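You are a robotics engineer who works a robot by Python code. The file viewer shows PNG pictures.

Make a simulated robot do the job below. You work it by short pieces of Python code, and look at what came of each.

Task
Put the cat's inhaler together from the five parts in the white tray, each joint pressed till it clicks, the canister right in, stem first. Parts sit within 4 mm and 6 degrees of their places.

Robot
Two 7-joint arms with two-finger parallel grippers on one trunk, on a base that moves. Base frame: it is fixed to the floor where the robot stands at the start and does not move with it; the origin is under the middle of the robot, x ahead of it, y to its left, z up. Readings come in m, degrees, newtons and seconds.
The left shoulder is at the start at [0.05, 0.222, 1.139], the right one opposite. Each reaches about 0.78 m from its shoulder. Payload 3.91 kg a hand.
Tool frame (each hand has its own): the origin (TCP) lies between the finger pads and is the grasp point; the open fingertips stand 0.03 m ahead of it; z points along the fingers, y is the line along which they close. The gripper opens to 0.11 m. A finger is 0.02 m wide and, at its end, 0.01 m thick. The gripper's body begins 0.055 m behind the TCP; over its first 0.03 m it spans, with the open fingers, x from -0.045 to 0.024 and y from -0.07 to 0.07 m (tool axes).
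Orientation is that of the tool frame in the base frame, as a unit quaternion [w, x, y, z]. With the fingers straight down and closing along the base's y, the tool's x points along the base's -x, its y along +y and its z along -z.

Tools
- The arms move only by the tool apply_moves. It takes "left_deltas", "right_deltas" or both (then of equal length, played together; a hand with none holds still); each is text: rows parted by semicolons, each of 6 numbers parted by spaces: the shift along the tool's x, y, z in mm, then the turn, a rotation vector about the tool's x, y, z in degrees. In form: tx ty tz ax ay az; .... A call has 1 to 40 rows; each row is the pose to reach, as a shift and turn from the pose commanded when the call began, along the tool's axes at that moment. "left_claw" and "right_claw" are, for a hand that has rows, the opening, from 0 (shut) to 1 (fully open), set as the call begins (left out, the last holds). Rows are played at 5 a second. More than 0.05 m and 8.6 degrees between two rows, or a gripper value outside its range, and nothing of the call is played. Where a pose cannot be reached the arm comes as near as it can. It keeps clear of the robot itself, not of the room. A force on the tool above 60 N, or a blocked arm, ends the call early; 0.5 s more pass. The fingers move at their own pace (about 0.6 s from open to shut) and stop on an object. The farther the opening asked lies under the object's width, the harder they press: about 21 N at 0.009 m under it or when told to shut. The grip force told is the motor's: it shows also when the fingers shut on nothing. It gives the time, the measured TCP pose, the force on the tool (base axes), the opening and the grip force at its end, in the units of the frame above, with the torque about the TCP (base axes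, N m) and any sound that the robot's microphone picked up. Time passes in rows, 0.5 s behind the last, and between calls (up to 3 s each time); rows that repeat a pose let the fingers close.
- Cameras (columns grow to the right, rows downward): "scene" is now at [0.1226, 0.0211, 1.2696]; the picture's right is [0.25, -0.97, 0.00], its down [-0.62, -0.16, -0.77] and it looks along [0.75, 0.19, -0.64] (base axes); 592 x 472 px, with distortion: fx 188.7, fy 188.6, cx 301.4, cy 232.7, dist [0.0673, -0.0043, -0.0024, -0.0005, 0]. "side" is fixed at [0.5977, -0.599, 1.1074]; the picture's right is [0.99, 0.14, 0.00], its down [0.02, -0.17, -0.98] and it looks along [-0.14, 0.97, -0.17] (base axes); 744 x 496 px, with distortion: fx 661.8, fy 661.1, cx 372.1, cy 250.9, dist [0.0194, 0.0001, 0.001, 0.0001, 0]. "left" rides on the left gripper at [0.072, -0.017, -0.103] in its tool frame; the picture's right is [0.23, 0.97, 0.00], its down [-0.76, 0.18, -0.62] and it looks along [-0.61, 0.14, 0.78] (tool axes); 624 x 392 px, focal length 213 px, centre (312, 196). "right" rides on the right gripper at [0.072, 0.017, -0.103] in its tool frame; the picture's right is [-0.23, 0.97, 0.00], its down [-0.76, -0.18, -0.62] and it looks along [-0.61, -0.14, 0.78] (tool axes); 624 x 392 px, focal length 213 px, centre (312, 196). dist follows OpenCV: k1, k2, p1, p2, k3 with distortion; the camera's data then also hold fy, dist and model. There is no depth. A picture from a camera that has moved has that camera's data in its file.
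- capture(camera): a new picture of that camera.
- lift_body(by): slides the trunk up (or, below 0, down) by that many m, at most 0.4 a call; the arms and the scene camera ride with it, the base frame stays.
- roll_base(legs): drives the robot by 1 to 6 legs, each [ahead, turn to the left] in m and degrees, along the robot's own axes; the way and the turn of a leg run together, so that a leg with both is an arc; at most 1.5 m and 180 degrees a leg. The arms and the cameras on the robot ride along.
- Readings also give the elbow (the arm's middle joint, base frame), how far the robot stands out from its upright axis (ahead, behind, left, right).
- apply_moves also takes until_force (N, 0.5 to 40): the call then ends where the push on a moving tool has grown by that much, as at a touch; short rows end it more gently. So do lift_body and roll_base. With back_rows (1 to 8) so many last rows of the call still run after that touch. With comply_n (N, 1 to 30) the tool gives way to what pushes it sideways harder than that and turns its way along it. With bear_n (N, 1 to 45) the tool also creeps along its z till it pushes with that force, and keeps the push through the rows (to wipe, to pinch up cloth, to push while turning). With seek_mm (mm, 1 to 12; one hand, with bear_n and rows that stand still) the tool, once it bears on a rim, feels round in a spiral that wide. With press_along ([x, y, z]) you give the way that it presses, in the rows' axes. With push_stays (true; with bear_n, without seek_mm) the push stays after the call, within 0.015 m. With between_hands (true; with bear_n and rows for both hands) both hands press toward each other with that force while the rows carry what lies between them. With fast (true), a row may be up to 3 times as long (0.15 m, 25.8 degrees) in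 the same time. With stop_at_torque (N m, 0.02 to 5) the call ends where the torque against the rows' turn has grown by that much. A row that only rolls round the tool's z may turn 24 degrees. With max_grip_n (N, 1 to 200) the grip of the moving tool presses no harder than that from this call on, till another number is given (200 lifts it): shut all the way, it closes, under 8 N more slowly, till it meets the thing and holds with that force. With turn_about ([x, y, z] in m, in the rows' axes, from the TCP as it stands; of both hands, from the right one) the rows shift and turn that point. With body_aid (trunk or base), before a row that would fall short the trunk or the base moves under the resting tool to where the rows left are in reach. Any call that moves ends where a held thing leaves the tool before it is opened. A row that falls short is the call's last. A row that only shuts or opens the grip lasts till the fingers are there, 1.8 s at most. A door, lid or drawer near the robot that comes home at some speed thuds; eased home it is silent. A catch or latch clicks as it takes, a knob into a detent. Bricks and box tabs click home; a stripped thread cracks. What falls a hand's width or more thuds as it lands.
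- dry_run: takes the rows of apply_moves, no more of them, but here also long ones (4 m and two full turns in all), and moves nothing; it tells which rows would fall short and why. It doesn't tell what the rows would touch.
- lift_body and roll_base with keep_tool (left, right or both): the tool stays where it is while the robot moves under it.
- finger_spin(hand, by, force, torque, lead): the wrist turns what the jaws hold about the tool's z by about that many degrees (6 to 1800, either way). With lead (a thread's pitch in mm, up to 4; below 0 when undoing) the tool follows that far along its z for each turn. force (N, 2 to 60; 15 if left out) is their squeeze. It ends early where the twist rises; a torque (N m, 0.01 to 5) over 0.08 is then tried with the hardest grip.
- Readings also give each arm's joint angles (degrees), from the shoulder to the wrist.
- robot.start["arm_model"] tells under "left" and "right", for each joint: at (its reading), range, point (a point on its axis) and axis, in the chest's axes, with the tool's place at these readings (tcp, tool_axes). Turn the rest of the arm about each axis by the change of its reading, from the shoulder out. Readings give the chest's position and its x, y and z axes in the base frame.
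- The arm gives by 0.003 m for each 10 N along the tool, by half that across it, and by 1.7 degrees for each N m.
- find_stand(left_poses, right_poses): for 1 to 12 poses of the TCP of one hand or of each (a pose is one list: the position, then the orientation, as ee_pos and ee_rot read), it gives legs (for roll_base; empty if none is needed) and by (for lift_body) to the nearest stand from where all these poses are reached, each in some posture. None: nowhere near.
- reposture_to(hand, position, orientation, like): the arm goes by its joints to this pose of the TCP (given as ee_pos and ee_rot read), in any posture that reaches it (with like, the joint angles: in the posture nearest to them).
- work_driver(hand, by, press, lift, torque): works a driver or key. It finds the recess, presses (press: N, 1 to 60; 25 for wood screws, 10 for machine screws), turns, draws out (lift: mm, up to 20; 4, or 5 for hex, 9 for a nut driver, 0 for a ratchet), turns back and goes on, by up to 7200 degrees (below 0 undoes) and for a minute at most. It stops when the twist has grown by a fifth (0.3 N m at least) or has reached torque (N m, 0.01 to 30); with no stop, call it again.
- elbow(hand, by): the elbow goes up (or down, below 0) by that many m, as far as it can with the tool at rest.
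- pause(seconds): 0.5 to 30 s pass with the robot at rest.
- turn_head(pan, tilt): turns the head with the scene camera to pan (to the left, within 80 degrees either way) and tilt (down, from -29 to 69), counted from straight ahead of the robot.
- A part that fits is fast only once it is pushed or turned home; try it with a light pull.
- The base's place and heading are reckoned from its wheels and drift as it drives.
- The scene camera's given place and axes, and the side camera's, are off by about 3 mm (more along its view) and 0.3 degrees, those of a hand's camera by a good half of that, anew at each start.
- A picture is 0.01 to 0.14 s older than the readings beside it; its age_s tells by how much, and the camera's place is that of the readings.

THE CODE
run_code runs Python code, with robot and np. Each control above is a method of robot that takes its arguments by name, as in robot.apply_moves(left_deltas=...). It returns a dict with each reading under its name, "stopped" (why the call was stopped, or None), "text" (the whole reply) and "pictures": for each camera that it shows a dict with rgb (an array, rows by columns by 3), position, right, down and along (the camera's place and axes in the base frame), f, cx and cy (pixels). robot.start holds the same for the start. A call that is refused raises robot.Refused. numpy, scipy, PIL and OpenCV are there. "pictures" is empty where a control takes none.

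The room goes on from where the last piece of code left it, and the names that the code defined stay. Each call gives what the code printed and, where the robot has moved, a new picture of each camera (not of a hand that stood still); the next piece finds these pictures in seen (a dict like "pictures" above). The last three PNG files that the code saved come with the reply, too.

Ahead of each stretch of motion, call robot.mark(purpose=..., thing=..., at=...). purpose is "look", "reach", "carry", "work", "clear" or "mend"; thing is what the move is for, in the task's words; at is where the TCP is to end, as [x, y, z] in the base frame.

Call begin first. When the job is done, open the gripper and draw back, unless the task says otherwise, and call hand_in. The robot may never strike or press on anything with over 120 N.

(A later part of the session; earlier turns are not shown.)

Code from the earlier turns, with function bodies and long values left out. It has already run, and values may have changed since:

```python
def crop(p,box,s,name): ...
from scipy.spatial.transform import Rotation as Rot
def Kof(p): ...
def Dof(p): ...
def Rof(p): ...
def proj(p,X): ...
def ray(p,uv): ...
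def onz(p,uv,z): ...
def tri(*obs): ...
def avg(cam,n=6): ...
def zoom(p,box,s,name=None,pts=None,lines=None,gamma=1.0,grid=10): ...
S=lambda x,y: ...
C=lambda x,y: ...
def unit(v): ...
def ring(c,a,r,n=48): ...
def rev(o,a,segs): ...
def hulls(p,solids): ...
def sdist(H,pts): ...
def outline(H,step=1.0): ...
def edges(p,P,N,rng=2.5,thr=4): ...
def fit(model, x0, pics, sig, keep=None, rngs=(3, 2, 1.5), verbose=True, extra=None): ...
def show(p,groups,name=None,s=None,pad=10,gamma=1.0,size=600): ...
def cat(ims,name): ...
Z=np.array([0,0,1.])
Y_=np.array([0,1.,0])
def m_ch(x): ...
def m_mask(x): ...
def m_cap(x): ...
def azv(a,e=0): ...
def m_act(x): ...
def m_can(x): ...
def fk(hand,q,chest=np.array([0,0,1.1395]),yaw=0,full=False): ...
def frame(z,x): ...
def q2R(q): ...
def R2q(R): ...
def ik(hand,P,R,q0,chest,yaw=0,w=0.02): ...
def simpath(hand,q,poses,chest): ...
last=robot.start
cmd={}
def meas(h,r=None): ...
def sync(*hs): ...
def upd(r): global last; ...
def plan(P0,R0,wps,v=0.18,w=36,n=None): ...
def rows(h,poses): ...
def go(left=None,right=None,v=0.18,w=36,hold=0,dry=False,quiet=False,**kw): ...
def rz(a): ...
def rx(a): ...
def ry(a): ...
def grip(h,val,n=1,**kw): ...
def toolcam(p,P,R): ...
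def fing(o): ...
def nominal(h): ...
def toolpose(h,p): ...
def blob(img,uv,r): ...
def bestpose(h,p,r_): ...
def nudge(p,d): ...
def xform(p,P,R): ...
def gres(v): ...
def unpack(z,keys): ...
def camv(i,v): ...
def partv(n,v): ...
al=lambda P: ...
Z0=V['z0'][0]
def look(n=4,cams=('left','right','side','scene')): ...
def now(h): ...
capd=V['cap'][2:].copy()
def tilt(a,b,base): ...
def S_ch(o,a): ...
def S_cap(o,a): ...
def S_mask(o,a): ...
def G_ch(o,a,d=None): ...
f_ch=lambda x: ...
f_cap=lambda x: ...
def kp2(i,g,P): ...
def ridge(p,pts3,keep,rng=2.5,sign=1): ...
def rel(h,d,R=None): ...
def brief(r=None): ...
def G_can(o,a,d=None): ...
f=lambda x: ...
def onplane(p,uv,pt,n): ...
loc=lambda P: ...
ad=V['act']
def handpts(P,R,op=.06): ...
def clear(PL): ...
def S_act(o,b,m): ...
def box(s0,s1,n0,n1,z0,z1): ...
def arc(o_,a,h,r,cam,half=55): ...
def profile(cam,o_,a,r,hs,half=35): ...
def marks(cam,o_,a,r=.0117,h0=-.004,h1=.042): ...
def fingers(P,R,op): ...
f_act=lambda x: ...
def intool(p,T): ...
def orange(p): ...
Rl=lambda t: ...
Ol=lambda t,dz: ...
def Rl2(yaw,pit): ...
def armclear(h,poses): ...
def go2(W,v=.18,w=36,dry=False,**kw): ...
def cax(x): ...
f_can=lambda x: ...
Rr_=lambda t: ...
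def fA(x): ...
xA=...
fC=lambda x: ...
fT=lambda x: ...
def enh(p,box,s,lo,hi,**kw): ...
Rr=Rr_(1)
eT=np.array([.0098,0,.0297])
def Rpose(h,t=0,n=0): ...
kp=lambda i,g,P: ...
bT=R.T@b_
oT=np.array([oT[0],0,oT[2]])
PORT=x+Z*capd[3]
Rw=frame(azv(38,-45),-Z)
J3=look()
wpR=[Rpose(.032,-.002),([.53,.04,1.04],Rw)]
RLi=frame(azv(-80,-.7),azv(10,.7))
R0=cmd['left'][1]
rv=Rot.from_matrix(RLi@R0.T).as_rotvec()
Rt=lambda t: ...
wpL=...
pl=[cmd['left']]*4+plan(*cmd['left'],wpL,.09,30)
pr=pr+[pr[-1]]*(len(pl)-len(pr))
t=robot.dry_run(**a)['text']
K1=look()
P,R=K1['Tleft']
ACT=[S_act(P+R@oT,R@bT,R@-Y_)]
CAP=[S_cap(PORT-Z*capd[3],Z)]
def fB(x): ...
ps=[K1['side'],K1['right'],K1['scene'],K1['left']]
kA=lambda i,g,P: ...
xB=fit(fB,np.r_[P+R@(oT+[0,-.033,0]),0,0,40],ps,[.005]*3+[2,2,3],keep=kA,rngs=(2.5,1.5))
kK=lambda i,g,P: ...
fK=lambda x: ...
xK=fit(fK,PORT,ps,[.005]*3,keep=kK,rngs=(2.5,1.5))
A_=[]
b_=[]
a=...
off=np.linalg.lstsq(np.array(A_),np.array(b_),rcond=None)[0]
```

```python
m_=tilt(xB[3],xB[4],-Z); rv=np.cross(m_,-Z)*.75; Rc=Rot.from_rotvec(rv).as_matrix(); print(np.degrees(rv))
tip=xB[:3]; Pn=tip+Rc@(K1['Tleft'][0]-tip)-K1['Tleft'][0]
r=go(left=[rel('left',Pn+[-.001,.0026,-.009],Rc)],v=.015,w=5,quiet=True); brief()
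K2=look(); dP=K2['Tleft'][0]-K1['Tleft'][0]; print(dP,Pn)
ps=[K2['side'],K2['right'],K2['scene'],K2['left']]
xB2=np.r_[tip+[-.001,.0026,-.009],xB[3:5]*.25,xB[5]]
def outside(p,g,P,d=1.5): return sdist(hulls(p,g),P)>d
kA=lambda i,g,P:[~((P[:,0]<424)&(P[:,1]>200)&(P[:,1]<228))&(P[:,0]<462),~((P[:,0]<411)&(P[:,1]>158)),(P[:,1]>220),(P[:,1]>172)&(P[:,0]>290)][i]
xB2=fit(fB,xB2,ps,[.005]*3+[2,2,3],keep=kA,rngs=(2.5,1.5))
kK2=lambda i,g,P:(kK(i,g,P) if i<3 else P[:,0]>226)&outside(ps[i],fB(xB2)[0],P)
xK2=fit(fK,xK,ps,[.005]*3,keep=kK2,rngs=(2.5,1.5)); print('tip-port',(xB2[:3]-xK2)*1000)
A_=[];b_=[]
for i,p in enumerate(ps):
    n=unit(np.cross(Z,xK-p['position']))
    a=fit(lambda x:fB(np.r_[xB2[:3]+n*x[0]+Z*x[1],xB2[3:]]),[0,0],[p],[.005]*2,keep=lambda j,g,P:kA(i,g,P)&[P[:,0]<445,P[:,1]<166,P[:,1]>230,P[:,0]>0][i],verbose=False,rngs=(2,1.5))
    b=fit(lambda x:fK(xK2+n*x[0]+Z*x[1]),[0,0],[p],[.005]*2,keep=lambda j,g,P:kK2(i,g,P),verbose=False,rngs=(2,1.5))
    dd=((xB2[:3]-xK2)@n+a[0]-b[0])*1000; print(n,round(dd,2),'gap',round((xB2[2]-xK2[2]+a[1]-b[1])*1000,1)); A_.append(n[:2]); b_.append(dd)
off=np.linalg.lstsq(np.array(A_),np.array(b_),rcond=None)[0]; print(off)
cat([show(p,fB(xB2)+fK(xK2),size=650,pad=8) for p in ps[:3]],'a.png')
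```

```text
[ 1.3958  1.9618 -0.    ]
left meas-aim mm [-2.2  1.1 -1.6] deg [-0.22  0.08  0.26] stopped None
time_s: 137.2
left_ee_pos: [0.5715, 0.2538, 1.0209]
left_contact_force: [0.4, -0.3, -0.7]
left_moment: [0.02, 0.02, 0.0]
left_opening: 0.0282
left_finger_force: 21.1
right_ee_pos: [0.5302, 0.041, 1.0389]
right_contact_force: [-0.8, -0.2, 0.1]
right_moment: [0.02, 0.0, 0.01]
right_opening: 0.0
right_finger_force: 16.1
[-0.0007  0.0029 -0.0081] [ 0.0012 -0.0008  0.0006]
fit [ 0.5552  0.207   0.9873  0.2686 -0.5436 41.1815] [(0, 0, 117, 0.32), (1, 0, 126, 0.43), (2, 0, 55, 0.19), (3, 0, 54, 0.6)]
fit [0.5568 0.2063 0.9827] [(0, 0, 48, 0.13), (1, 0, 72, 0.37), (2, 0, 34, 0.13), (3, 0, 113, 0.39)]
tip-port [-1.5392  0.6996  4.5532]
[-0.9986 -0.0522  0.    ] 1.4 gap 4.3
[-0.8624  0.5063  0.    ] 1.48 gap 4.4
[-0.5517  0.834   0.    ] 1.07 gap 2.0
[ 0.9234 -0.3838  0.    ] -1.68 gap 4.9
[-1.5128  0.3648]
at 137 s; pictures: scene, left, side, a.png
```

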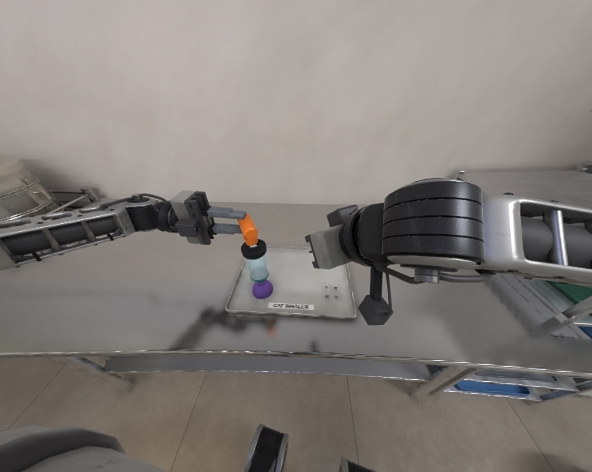

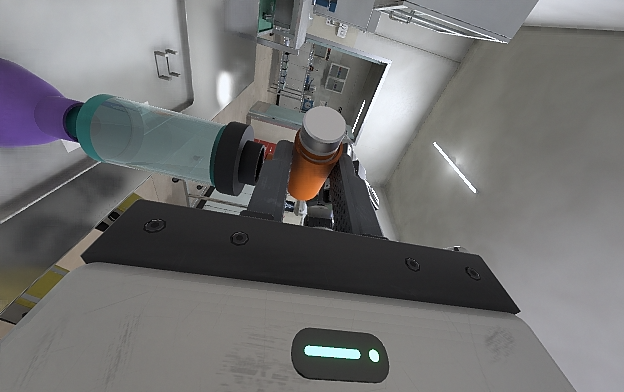

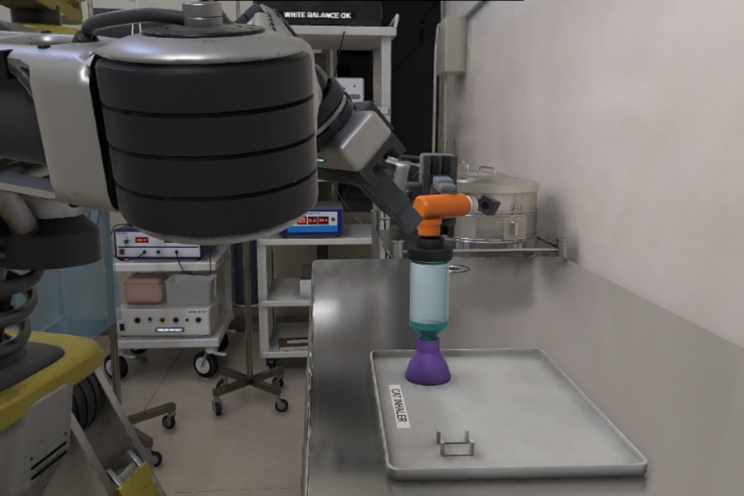

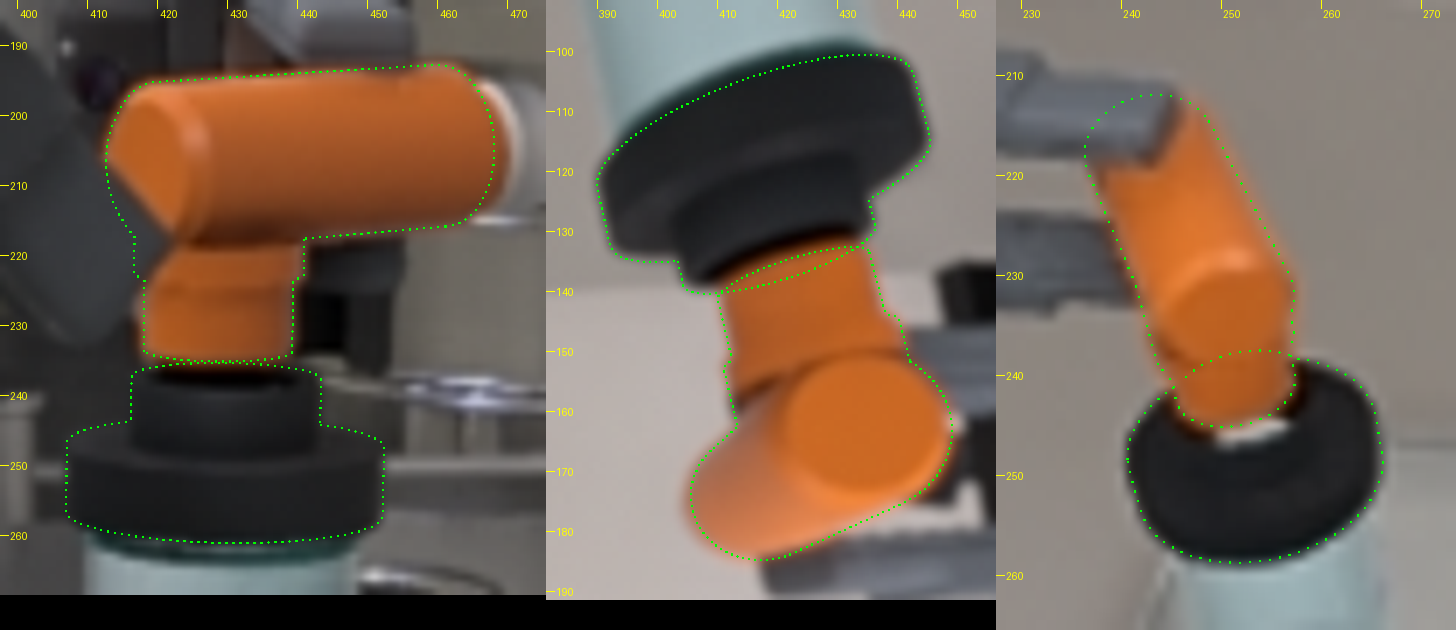

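```python
robot.mark(purpose='work',thing='press the actuator mouthpiece into the end cap',at=(cmd['left'][0]-Z*.017).tolist())
c0=cmd['left']; z0=now('left')[0][2]
r=go(left=[rel('left',[.0014,-.0005,-.002]),rel('left',[.0014,-.0005,-.0145])],v=.008,until_force=3,quiet=True); brief()
if r['stopped']: cmd['left']=(c0[0]+[.0014,-.0005,now('left')[0][2]-z0],c0[1])
K3=look(); print(K3['Tleft'][0]-K2['Tleft'][0])
def views(K,name='a.png'): cat([zoom(K['side'],(390,180,490,390),4),zoom(K['right'],(375,80,470,200),7),zoom(K['left'],(190,95,360,225),5)],name)
views(K3)
```

```text
left meas-aim mm [-1.8  0.7 -0.1] deg [-0.2  -0.08  0.25] stopped None
time_s: 139.9
left_ee_pos: [0.5733, 0.2529, 1.0079]
left_contact_force: [0.5, 0.5, 0.2]
left_moment: [-0.08, 0.03, -0.01]
left_opening: 0.0282
left_finger_force: 21.0
right_ee_pos: [0.5302, 0.041, 1.0389]
right_contact_force: [-1.2, -0.3, 0.0]
right_moment: [0.0, 0.0, -0.01]
right_opening: 0.0
right_finger_force: 16.0
[ 0.0016 -0.0003 -0.014 ]
at 140 s; pictures: scene, left, side, a.png
```

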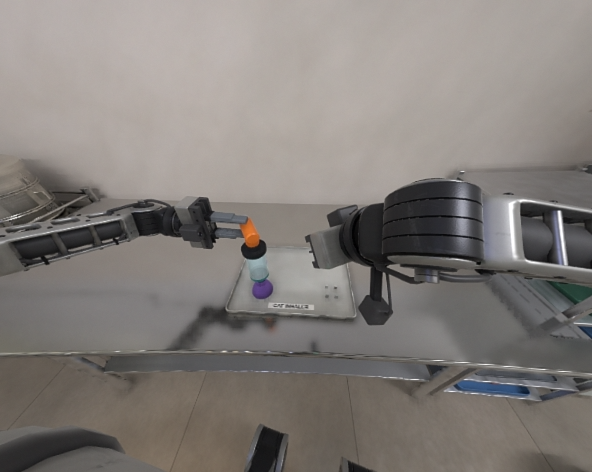

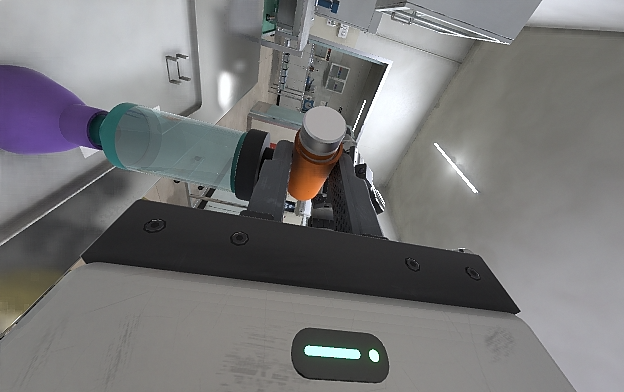

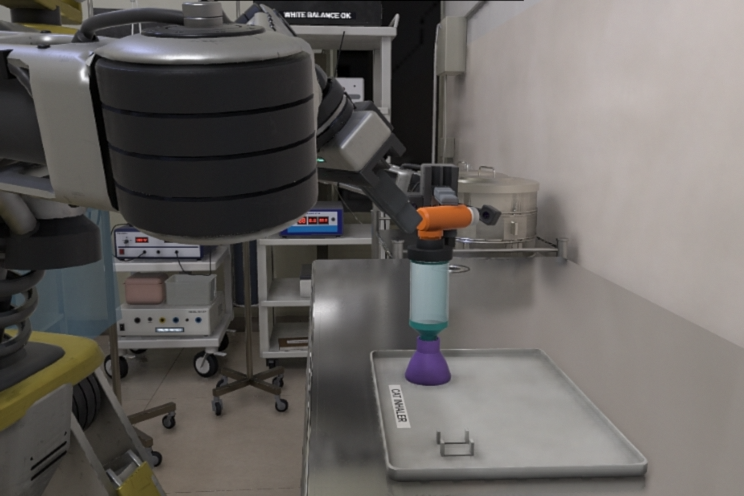

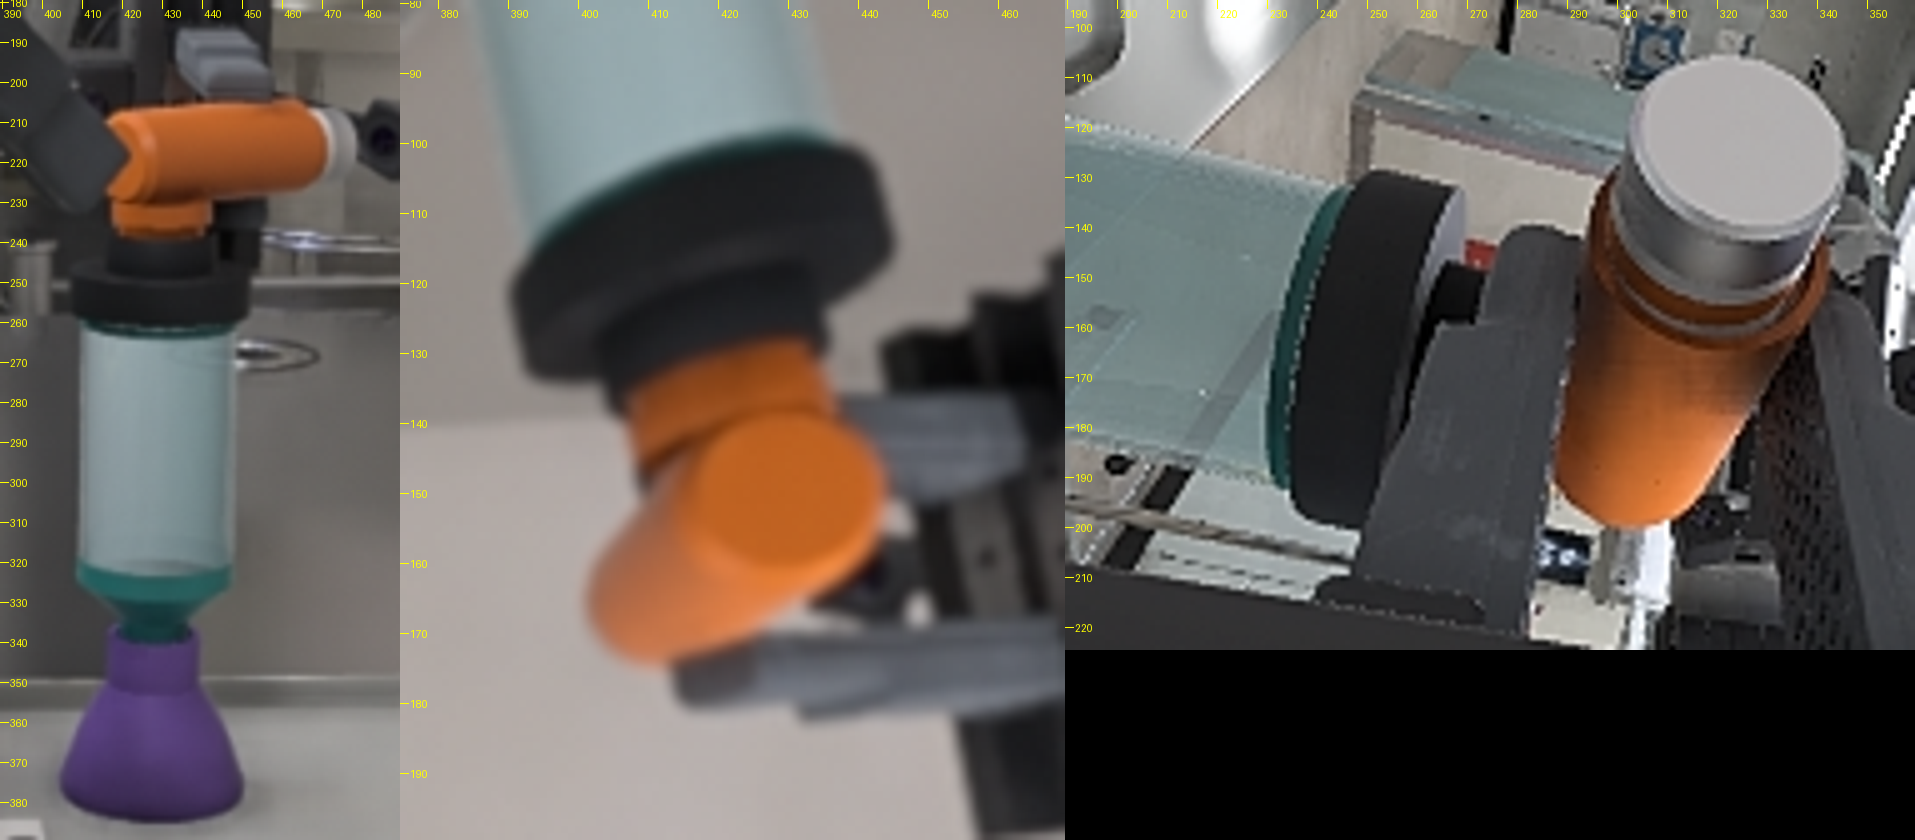

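```python
for step in (.0055,.004):
    c0=cmd['left']
    r=go(left=[rel('left',[0,0,-step])],v=.005,until_force=12,quiet=True); brief()
    if r['stopped']: cmd['left']=(np.r_[c0[0][:2],now('left')[0][2]],c0[1])
    if r['stopped'] or r.get('heard') or last['left_opening']>.0287 or np.hypot(*last['left_contact_force'][:2])>2.5: break
K4=look(); print(K4['Tleft'][0]-K3['Tleft'][0]); views(K4)
```

```text
left meas-aim mm [-1.8  0.9  2.8] deg [-0.69 -0.13  0.26] stopped None
time_s: 141.9
left_ee_pos: [0.5733, 0.2531, 1.0053]
left_contact_force: [0.9, 2.3, 9.9]
left_moment: [-0.21, 0.06, 0.05]
left_opening: 0.0282
left_finger_force: 21.4
right_ee_pos: [0.5297, 0.0409, 1.039]
right_contact_force: [-0.3, -0.2, -0.3]
right_moment: [0.02, 0.02, 0.05]
right_opening: 0.0
right_finger_force: 16.5
heard: snap
[ 0.0001 -0.0005 -0.0022]
at 142 s; pictures: scene, side, a.png
```

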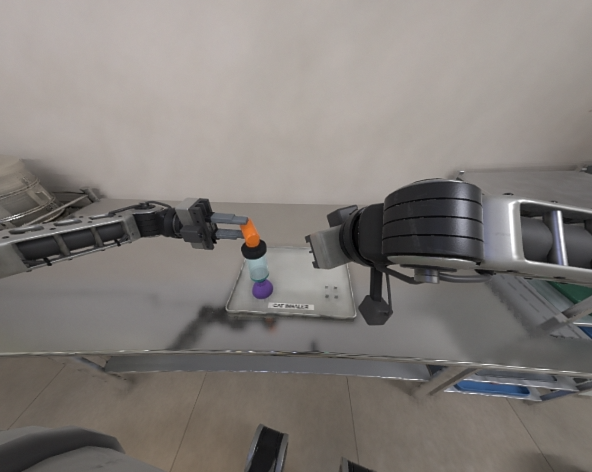

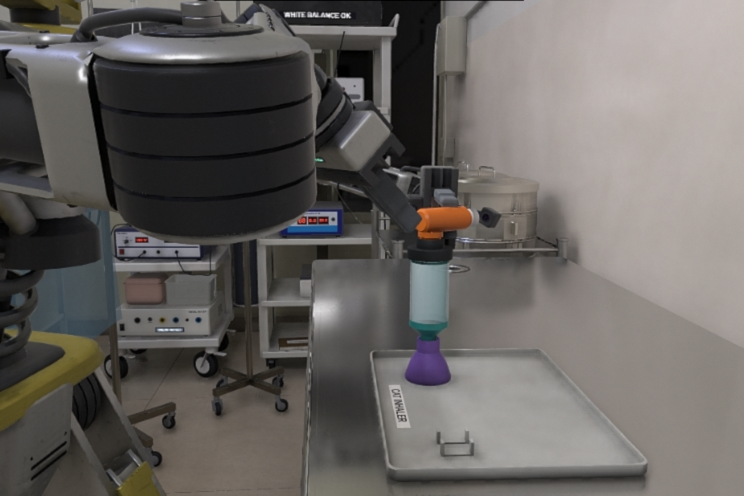

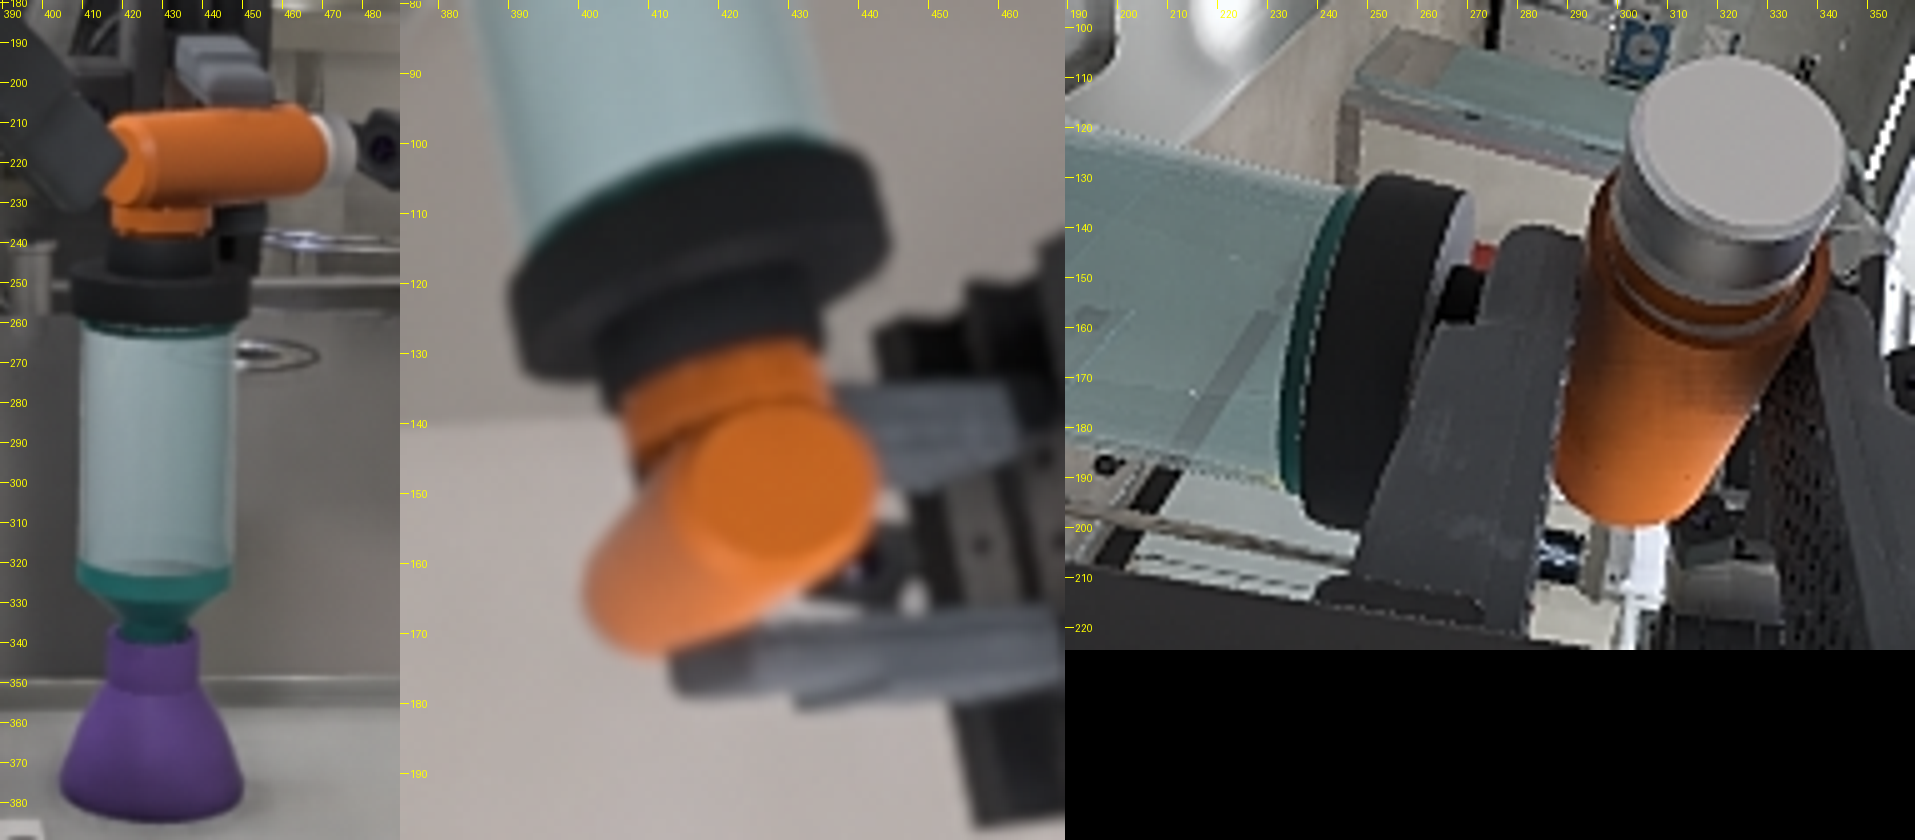

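```python
robot.mark(purpose='work',thing='light pull to check the assembled inhaler',at=(cmd['left'][0]+Z*.009).tolist())
r=go(left=[rel('left',[0,0,.009])],v=.012,quiet=True); brief()
K5=look(); print(K5['Tleft'][0]-K4['Tleft'][0]); views(K5)
for K in (K1,K4,K5):
    fit(lambda x:[S_mask(x,Z)],[.556,.205,Z0+(.003 if K is K5 else 0)],[K['side'],K['scene']],[.004,.002,.005],keep=lambda i,g,P:[P[:,1]>342,P[:,1]>284][i])
```

```text
left meas-aim mm [-1.2 -0.1 -1.7] deg [0.18 0.19 0.17] stopped None
time_s: 143.5
left_ee_pos: [0.5739, 0.2521, 1.0098]
left_contact_force: [0.1, 0.6, -0.3]
left_moment: [0.05, 0.0, 0.0]
left_opening: 0.0282
left_finger_force: 21.0
right_ee_pos: [0.5303, 0.0411, 1.0391]
right_contact_force: [0.2, 0.6, 0.9]
right_moment: [-0.01, -0.01, -0.01]
right_opening: 0.0
right_finger_force: 16.3
[ 0.     -0.0008  0.0043]
fit [0.5565 0.2066 0.8047] [(0, 0, 127, 0.12), (1, 0, 43, 0.13)]
fit [0.5564 0.2065 0.8047] [(0, 0, 127, 0.12), (1, 0, 42, 0.12)]
fit [0.5555 0.209  0.807 ] [(0, 0, 122, 0.24), (1, 0, 42, 0.12)]
at 144 s; pictures: scene, left, side, a.png
```

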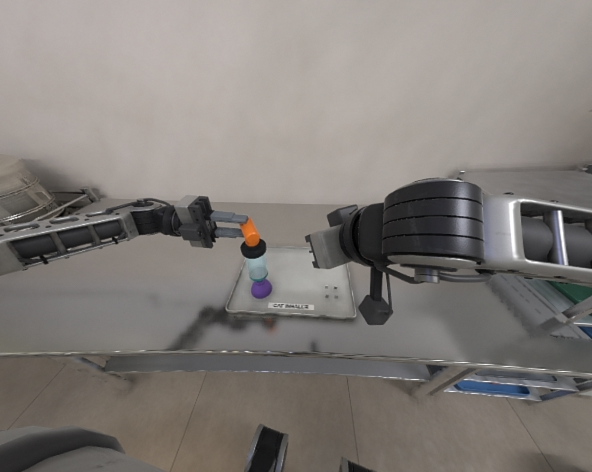

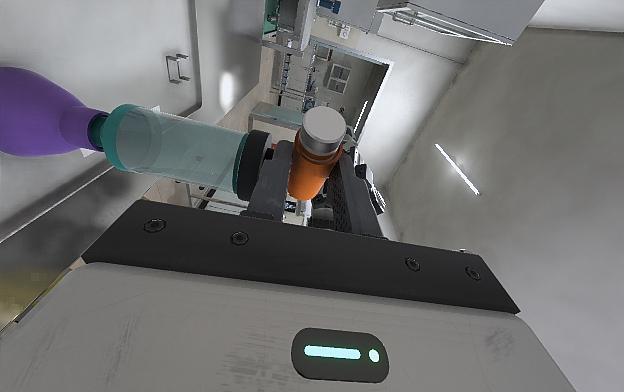

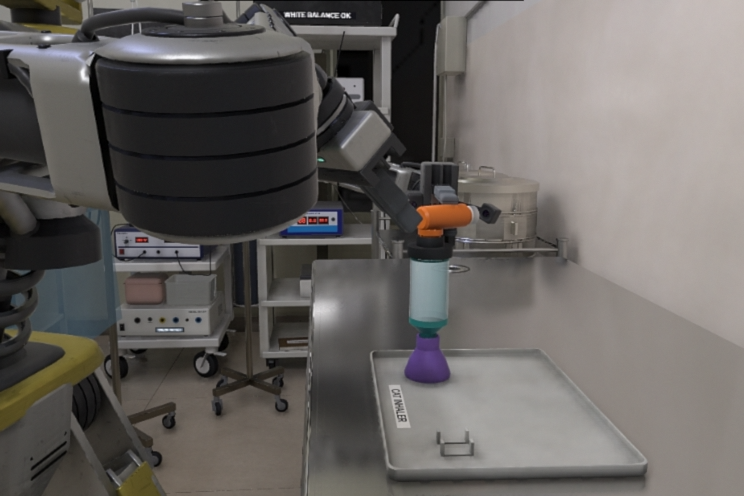

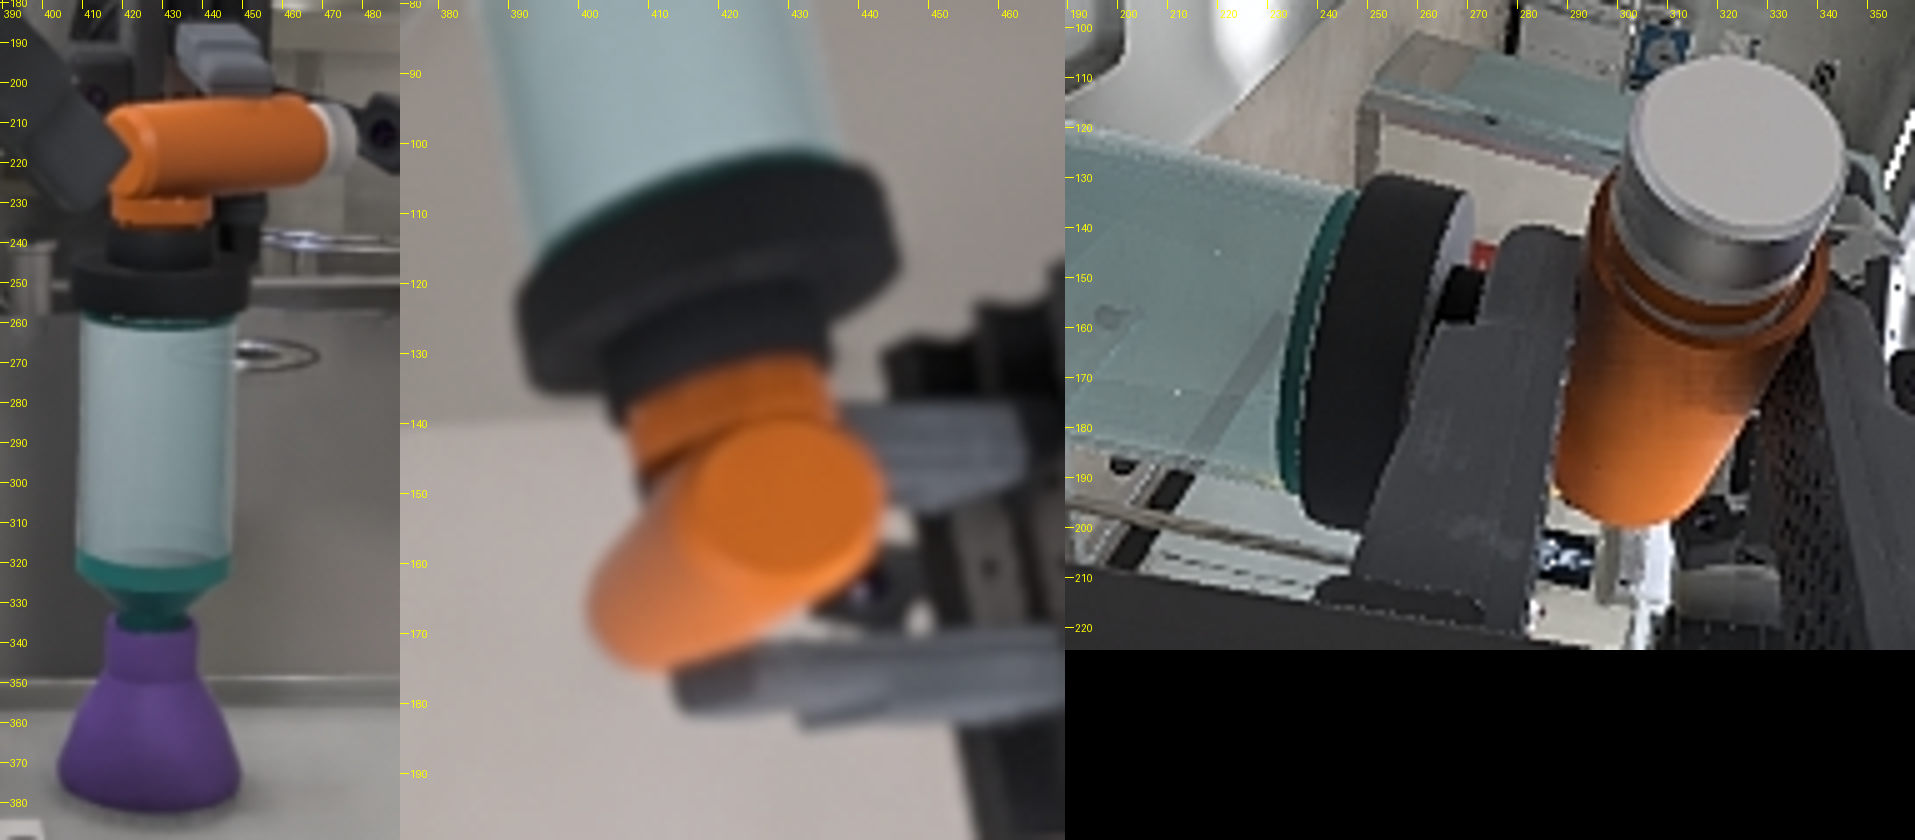

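```python
robot.mark(purpose='carry',thing='stand the assembled inhaler in the tray',at=(cmd['left'][0]-Z*.005).tolist())
c0=cmd['left']
r=go(left=[rel('left',[0,0,-.0052])],v=.006,until_force=2.5,quiet=True); brief()
if r['stopped']: cmd['left']=(np.r_[c0[0][:2],now('left')[0][2]],c0[1])
K6=look(3,('side','scene','left'))
xs=fit(lambda x:[S_mask(x,Z)],[.556,.208,Z0],[K6['side'],K6['scene']],[.004,.003,.005],keep=lambda i,g,P:[P[:,1]>342,P[:,1]>284][i])
if xs[2]<.8057:
    robot.mark(purpose='clear',thing='let go of the assembled inhaler',at=[.55,.37,1.05])
    r=upd(robot.apply_moves(left_deltas='0 0 0 0 0 0',left_claw=.038/.11)); brief()
K7=look(); views(K7)
```

```text
left meas-aim mm [-1.6 -0.6 -0.2] deg [0.11 0.03 0.17] stopped stopped in row 8 (left hand): the force on the tool changed by as much as was asked; the commanded pose now lies on the row's line, as far along as the tool got
time_s: 145.8
left_ee_pos: [0.5735, 0.2516, 1.0061]
left_contact_force: [0.0, 0.5, 0.8]
left_moment: [0.05, 0.03, -0.02]
left_opening: 0.0282
left_finger_force: 20.9
right_ee_pos: [0.5301, 0.041, 1.0389]
right_contact_force: [-0.5, 0.5, 0.5]
right_moment: [-0.01, 0.03, 0.01]
right_opening: 0.0
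right_finger_force: 16.6
stopped in row 8 (left hand): the force on the tool changed by as much as was asked; the commanded pose now lies on the row's line, as far along as the tool got
fit [0.5553 0.2089 0.8049] [(0, 0, 125, 0.12), (1, 0, 43, 0.13)]
time_s: 146.4
left_ee_pos: [0.5735, 0.2515, 1.0061]
left_contact_force: [-0.2, 0.2, 0.4]
left_mean force: [0.33, -0.02, 0.67]
left_moment: [0.0, 0.01, -0.05]
left_opening: 0.0378
left_finger_force: 0.1
right_ee_pos: [0.5302, 0.041, 1.0389]
right_contact_force: [0.4, 0.1, 0.4]
right_mean force: [0.15, 0.04, 0.36]
right_moment: [-0.01, 0.01, 0.0]
right_opening: 0.0
right_finger_force: 16.3
at 147 s; pictures: scene, left, side, a.png
```

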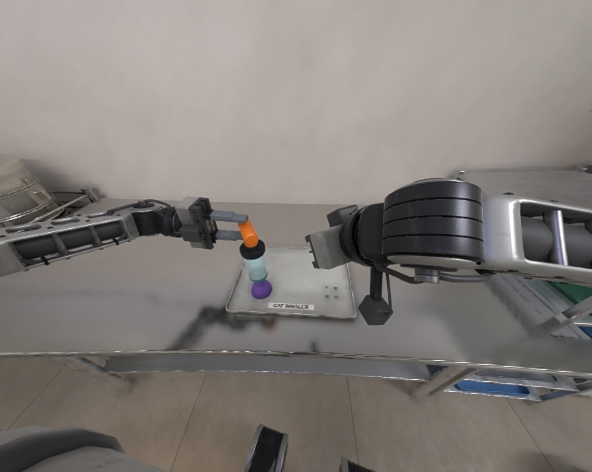

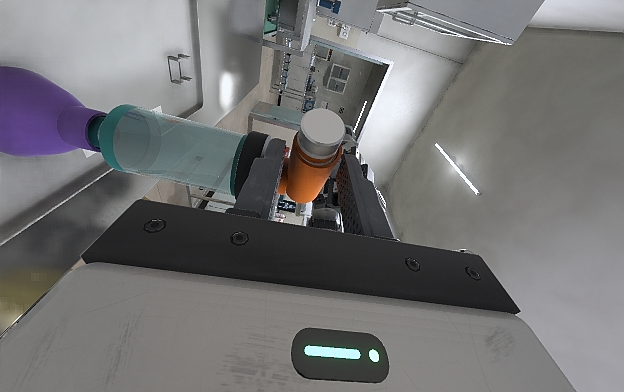

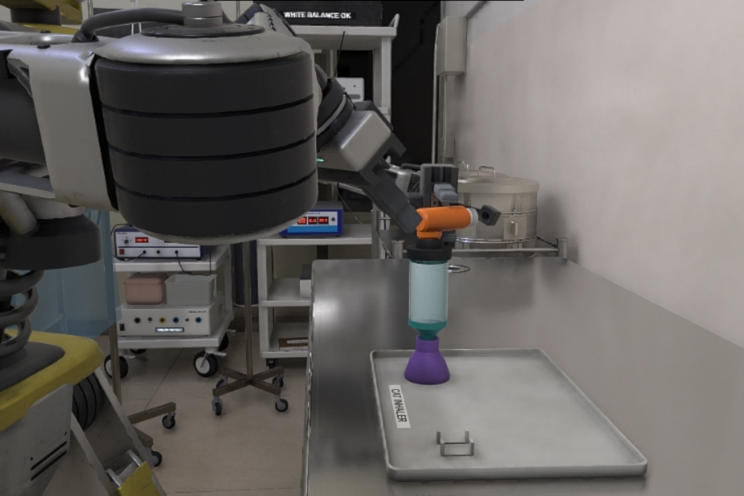

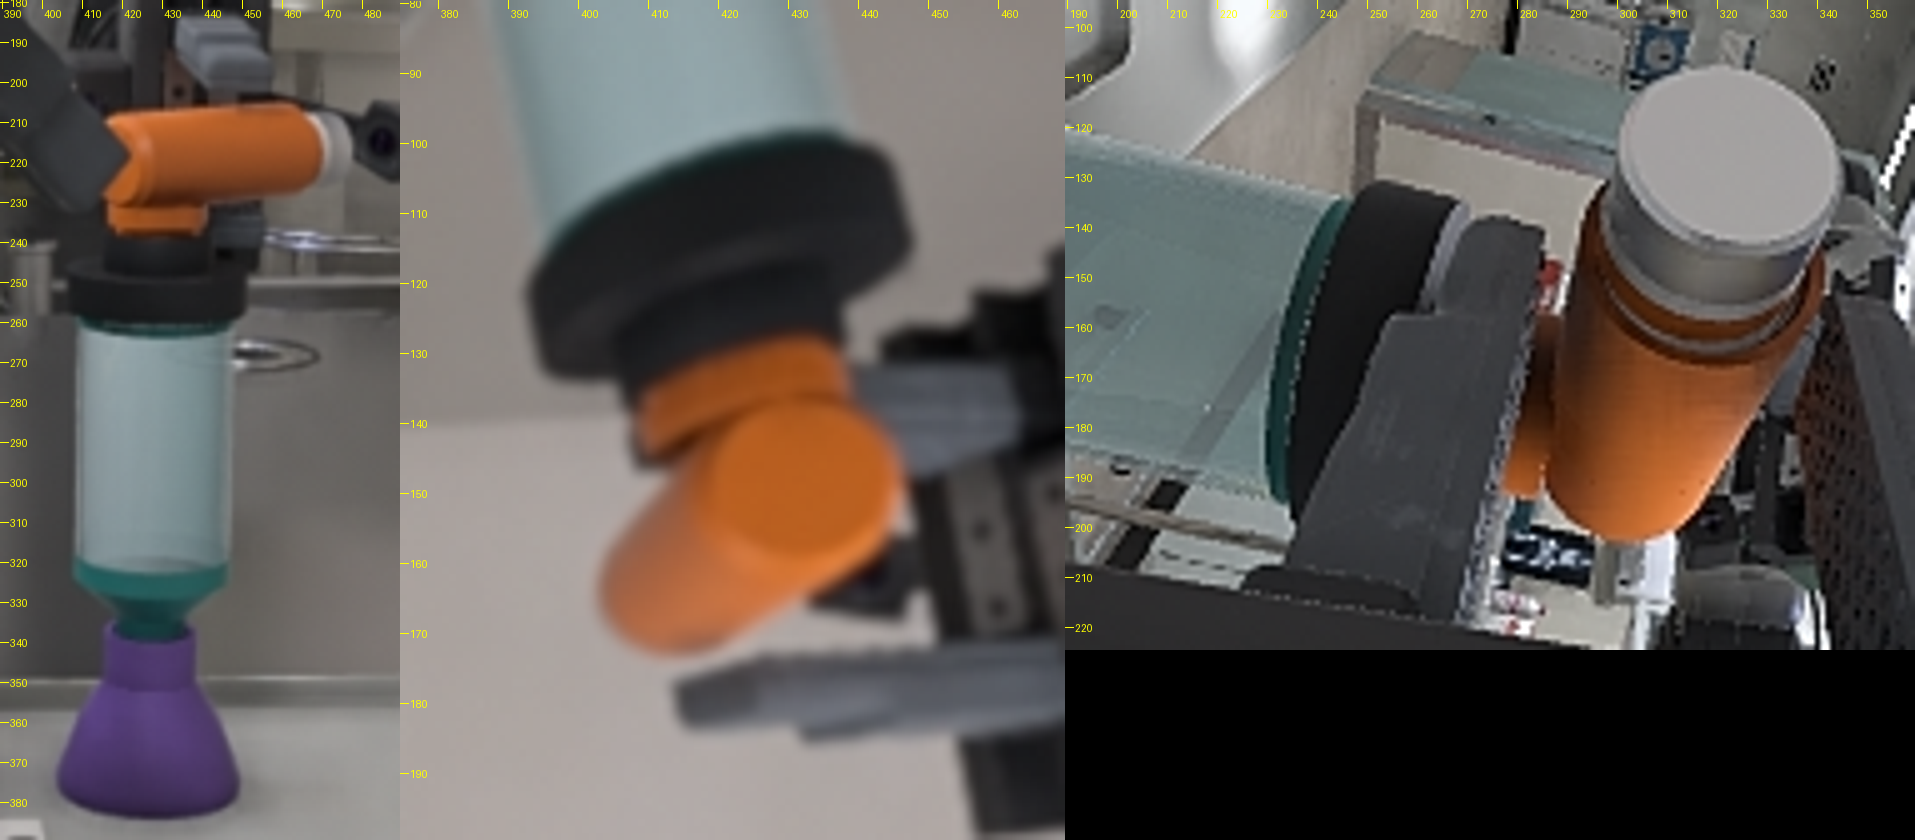

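```python
zb=-cmd['left'][1][:,2]; zb[2]=0
go(left=[rel('left',zb*.12)],right=[rel('right',[0,-.05,.01])],dry=True)
r=go(left=[rel('left',zb*.055)],v=.06,quiet=True)
if not r['stopped']:
    r=go(left=[rel('left',zb*.065+Z*.02)],right=[rel('right',[0,-.05,.01])],v=.1,left_claw=1,right_claw=1,quiet=True)
brief()
K8=look()
ps=[K8['side'],K8['left'],K8['right'],K8['scene']]
def fAll(x):
    c=np.array([x[0],x[1],0]); b=azv(x[2]); O=c+Z*x[5]
    return [S_mask(c+Z*Z0,Z)+G_ch(c+Z*x[3],-Z)[0]+S_cap(c+Z*x[4],Z)+S_act(O,b,-Z)+G_can(O+b*(ad[6]+x[6]),-b)[0]]
xf=fit(fAll,[.5553,.2089,41,.9675,.959,1.005,.018],ps,[.003,.003,3,.003,.003,.003,.004],rngs=(2.5,1.5))
print('mouthpiece in',xf[4]+capd[3]-(xf[5]-ad[10]),'canister marks from rim',marks(K8['left'],np.r_[xf[:2],xf[5]]+azv(xf[2])*ad[6],azv(xf[2]),h0=-.003,h1=.024))
cat([zoom(K8['side'],(385,190,495,395),4),show(K8['left'],fAll(xf),size=1100)],'a.png')
q=proj(K8['left'],[np.r_[xf[:2],xf[5]]+azv(41)*.03])[0].astype(int); zoom(K8['left'],(q[0]-45,q[1]-45,q[0]+45,q[1]+45),10,'b.png')
```

```text
7 rows: every row is in reach
left meas-aim mm [-2.3  0.1  0.8] deg [0.11 0.03 0.17] stopped None
left meas-aim mm [-3.   0.6 -0.3] deg [0.11 0.03 0.17] stopped None
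right meas-aim mm [ 0.3  0.5 -0.7] deg [ 0.31 -0.16  0.11] stopped None
time_s: 150.3
left_ee_pos: [0.5513, 0.3709, 1.0261]
left_contact_force: [0.4, 0.1, 0.1]
left_moment: [-0.01, 0.02, 0.03]
left_opening: 0.1101
left_finger_force: 0.1
right_ee_pos: [0.5303, -0.0095, 1.0493]
right_contact_force: [0.1, 0.0, 0.1]
right_moment: [-0.02, 0.0, 0.0]
right_opening: 0.1097
right_finger_force: 0.1
fit [ 0.5552  0.2084 40.9431  0.9676  0.9588  1.0046  0.0189] [(0, 0, 467, 0.21), (1, 0, 568, 0.42), (2, 0, 338, 0.34), (3, 0, 189, 0.25)]
mouthpiece in 0.010865539432610039 canister marks from rim [(np.float64(-2.6), np.float64(-2.2)), (np.float64(-0.8), np.float64(5.2)), (np.float64(1.0), np.float64(-5.0)), (np.float64(5.5), np.float64(8.0)), (np.float64(8.9), np.float64(-8.0)), (np.float64(10.8), np.float64(1.5)), (np.float64(17.9), np.float64(3.2)), (np.float64(19.8), np.float64(1.4))]
at 150 s; pictures: scene, right, left, side, a.png, b.png
```

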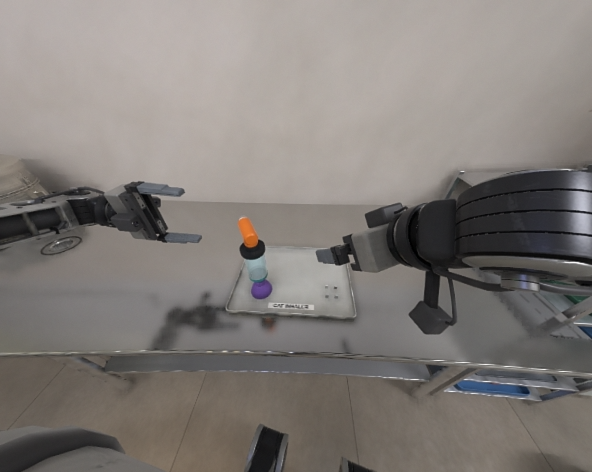

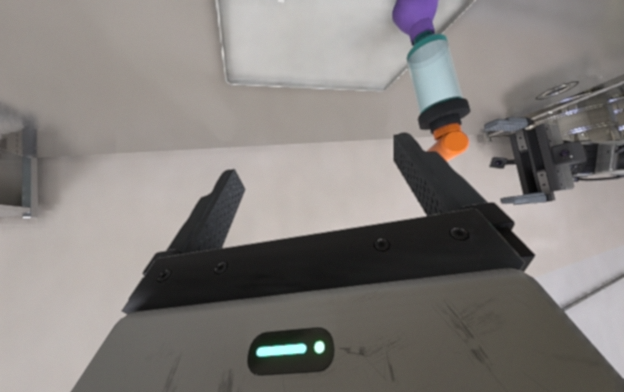

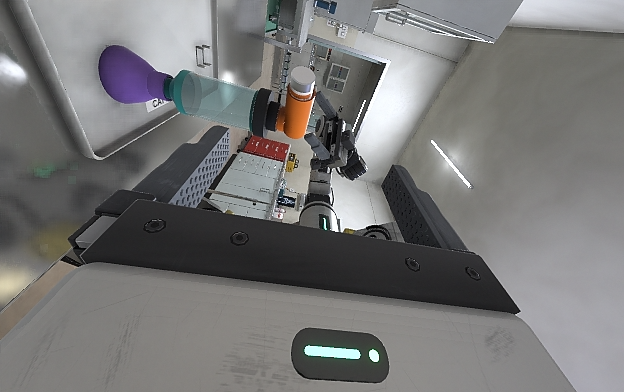

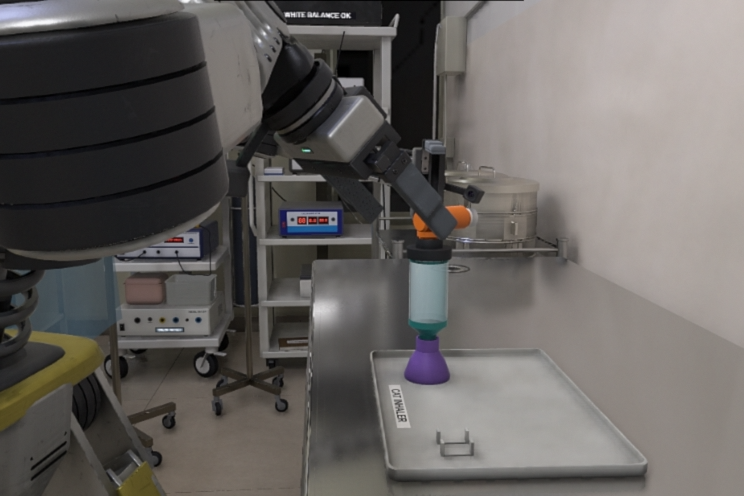

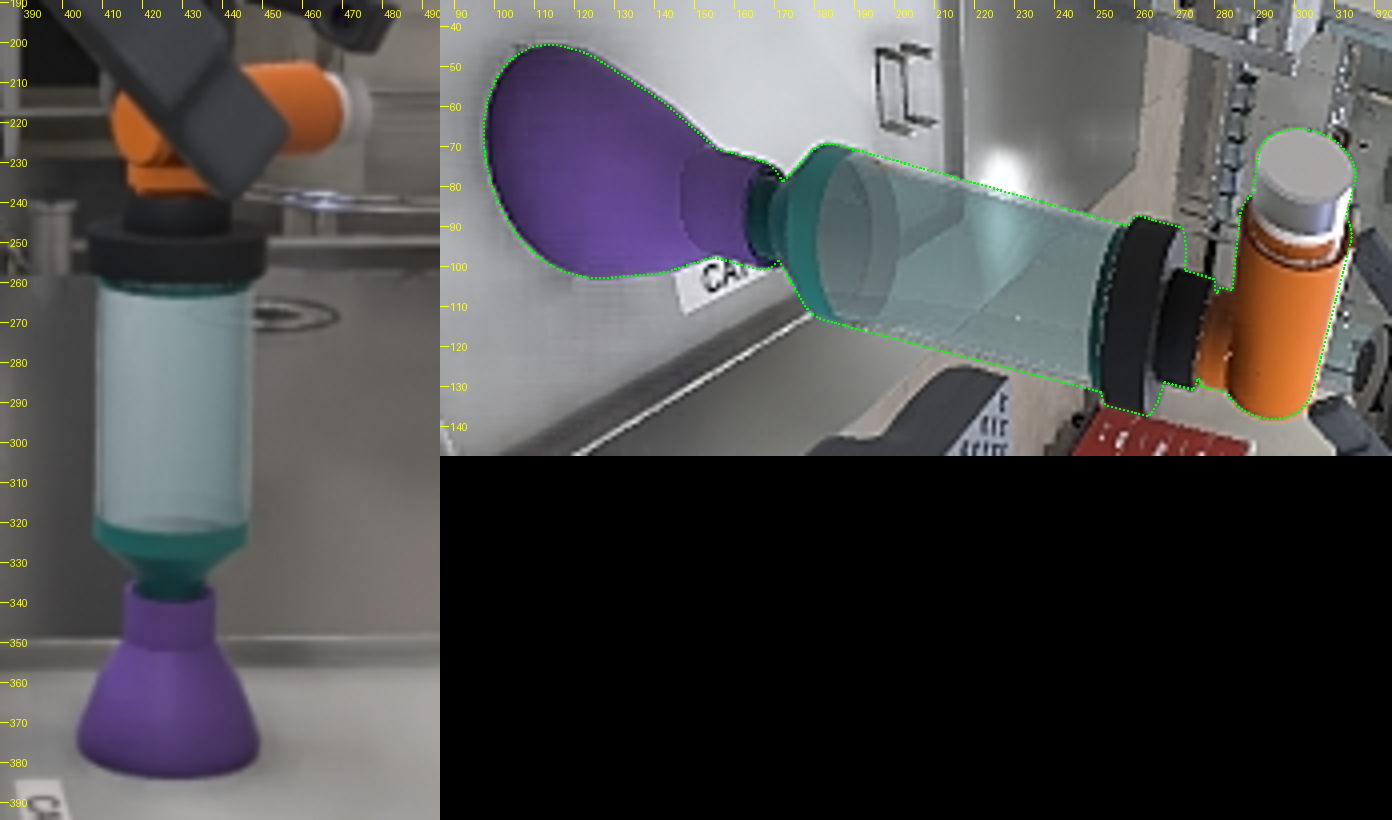

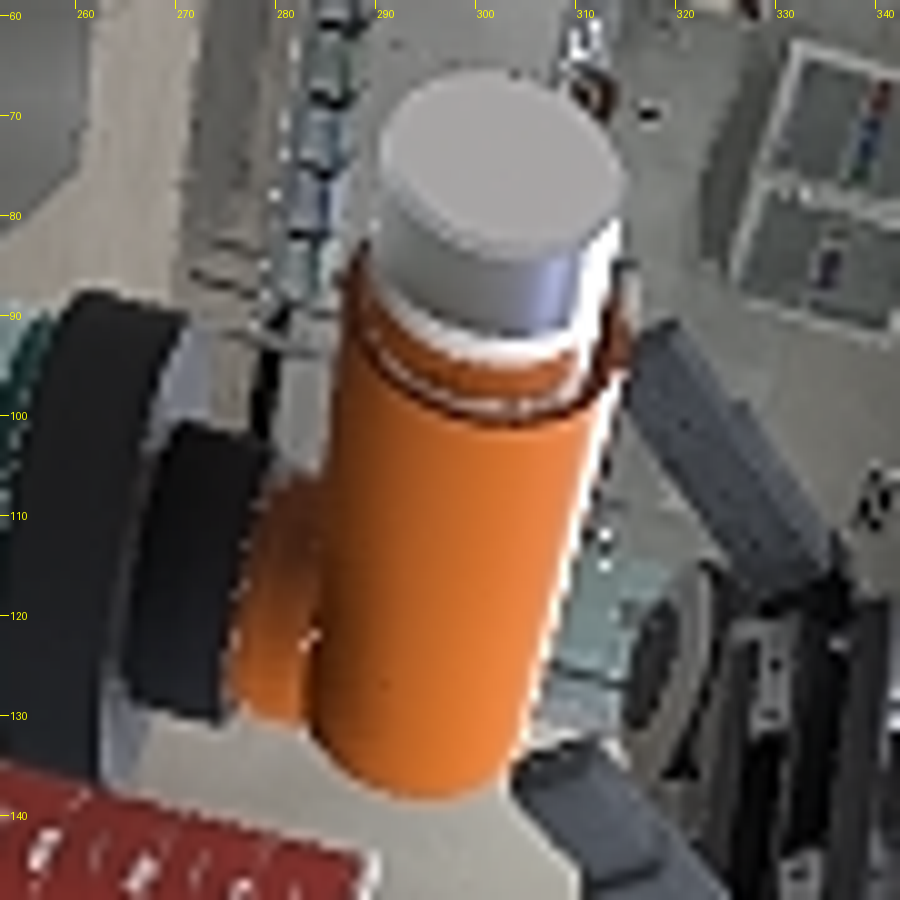

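Request:
hand_in()

```text
Handed in.
```

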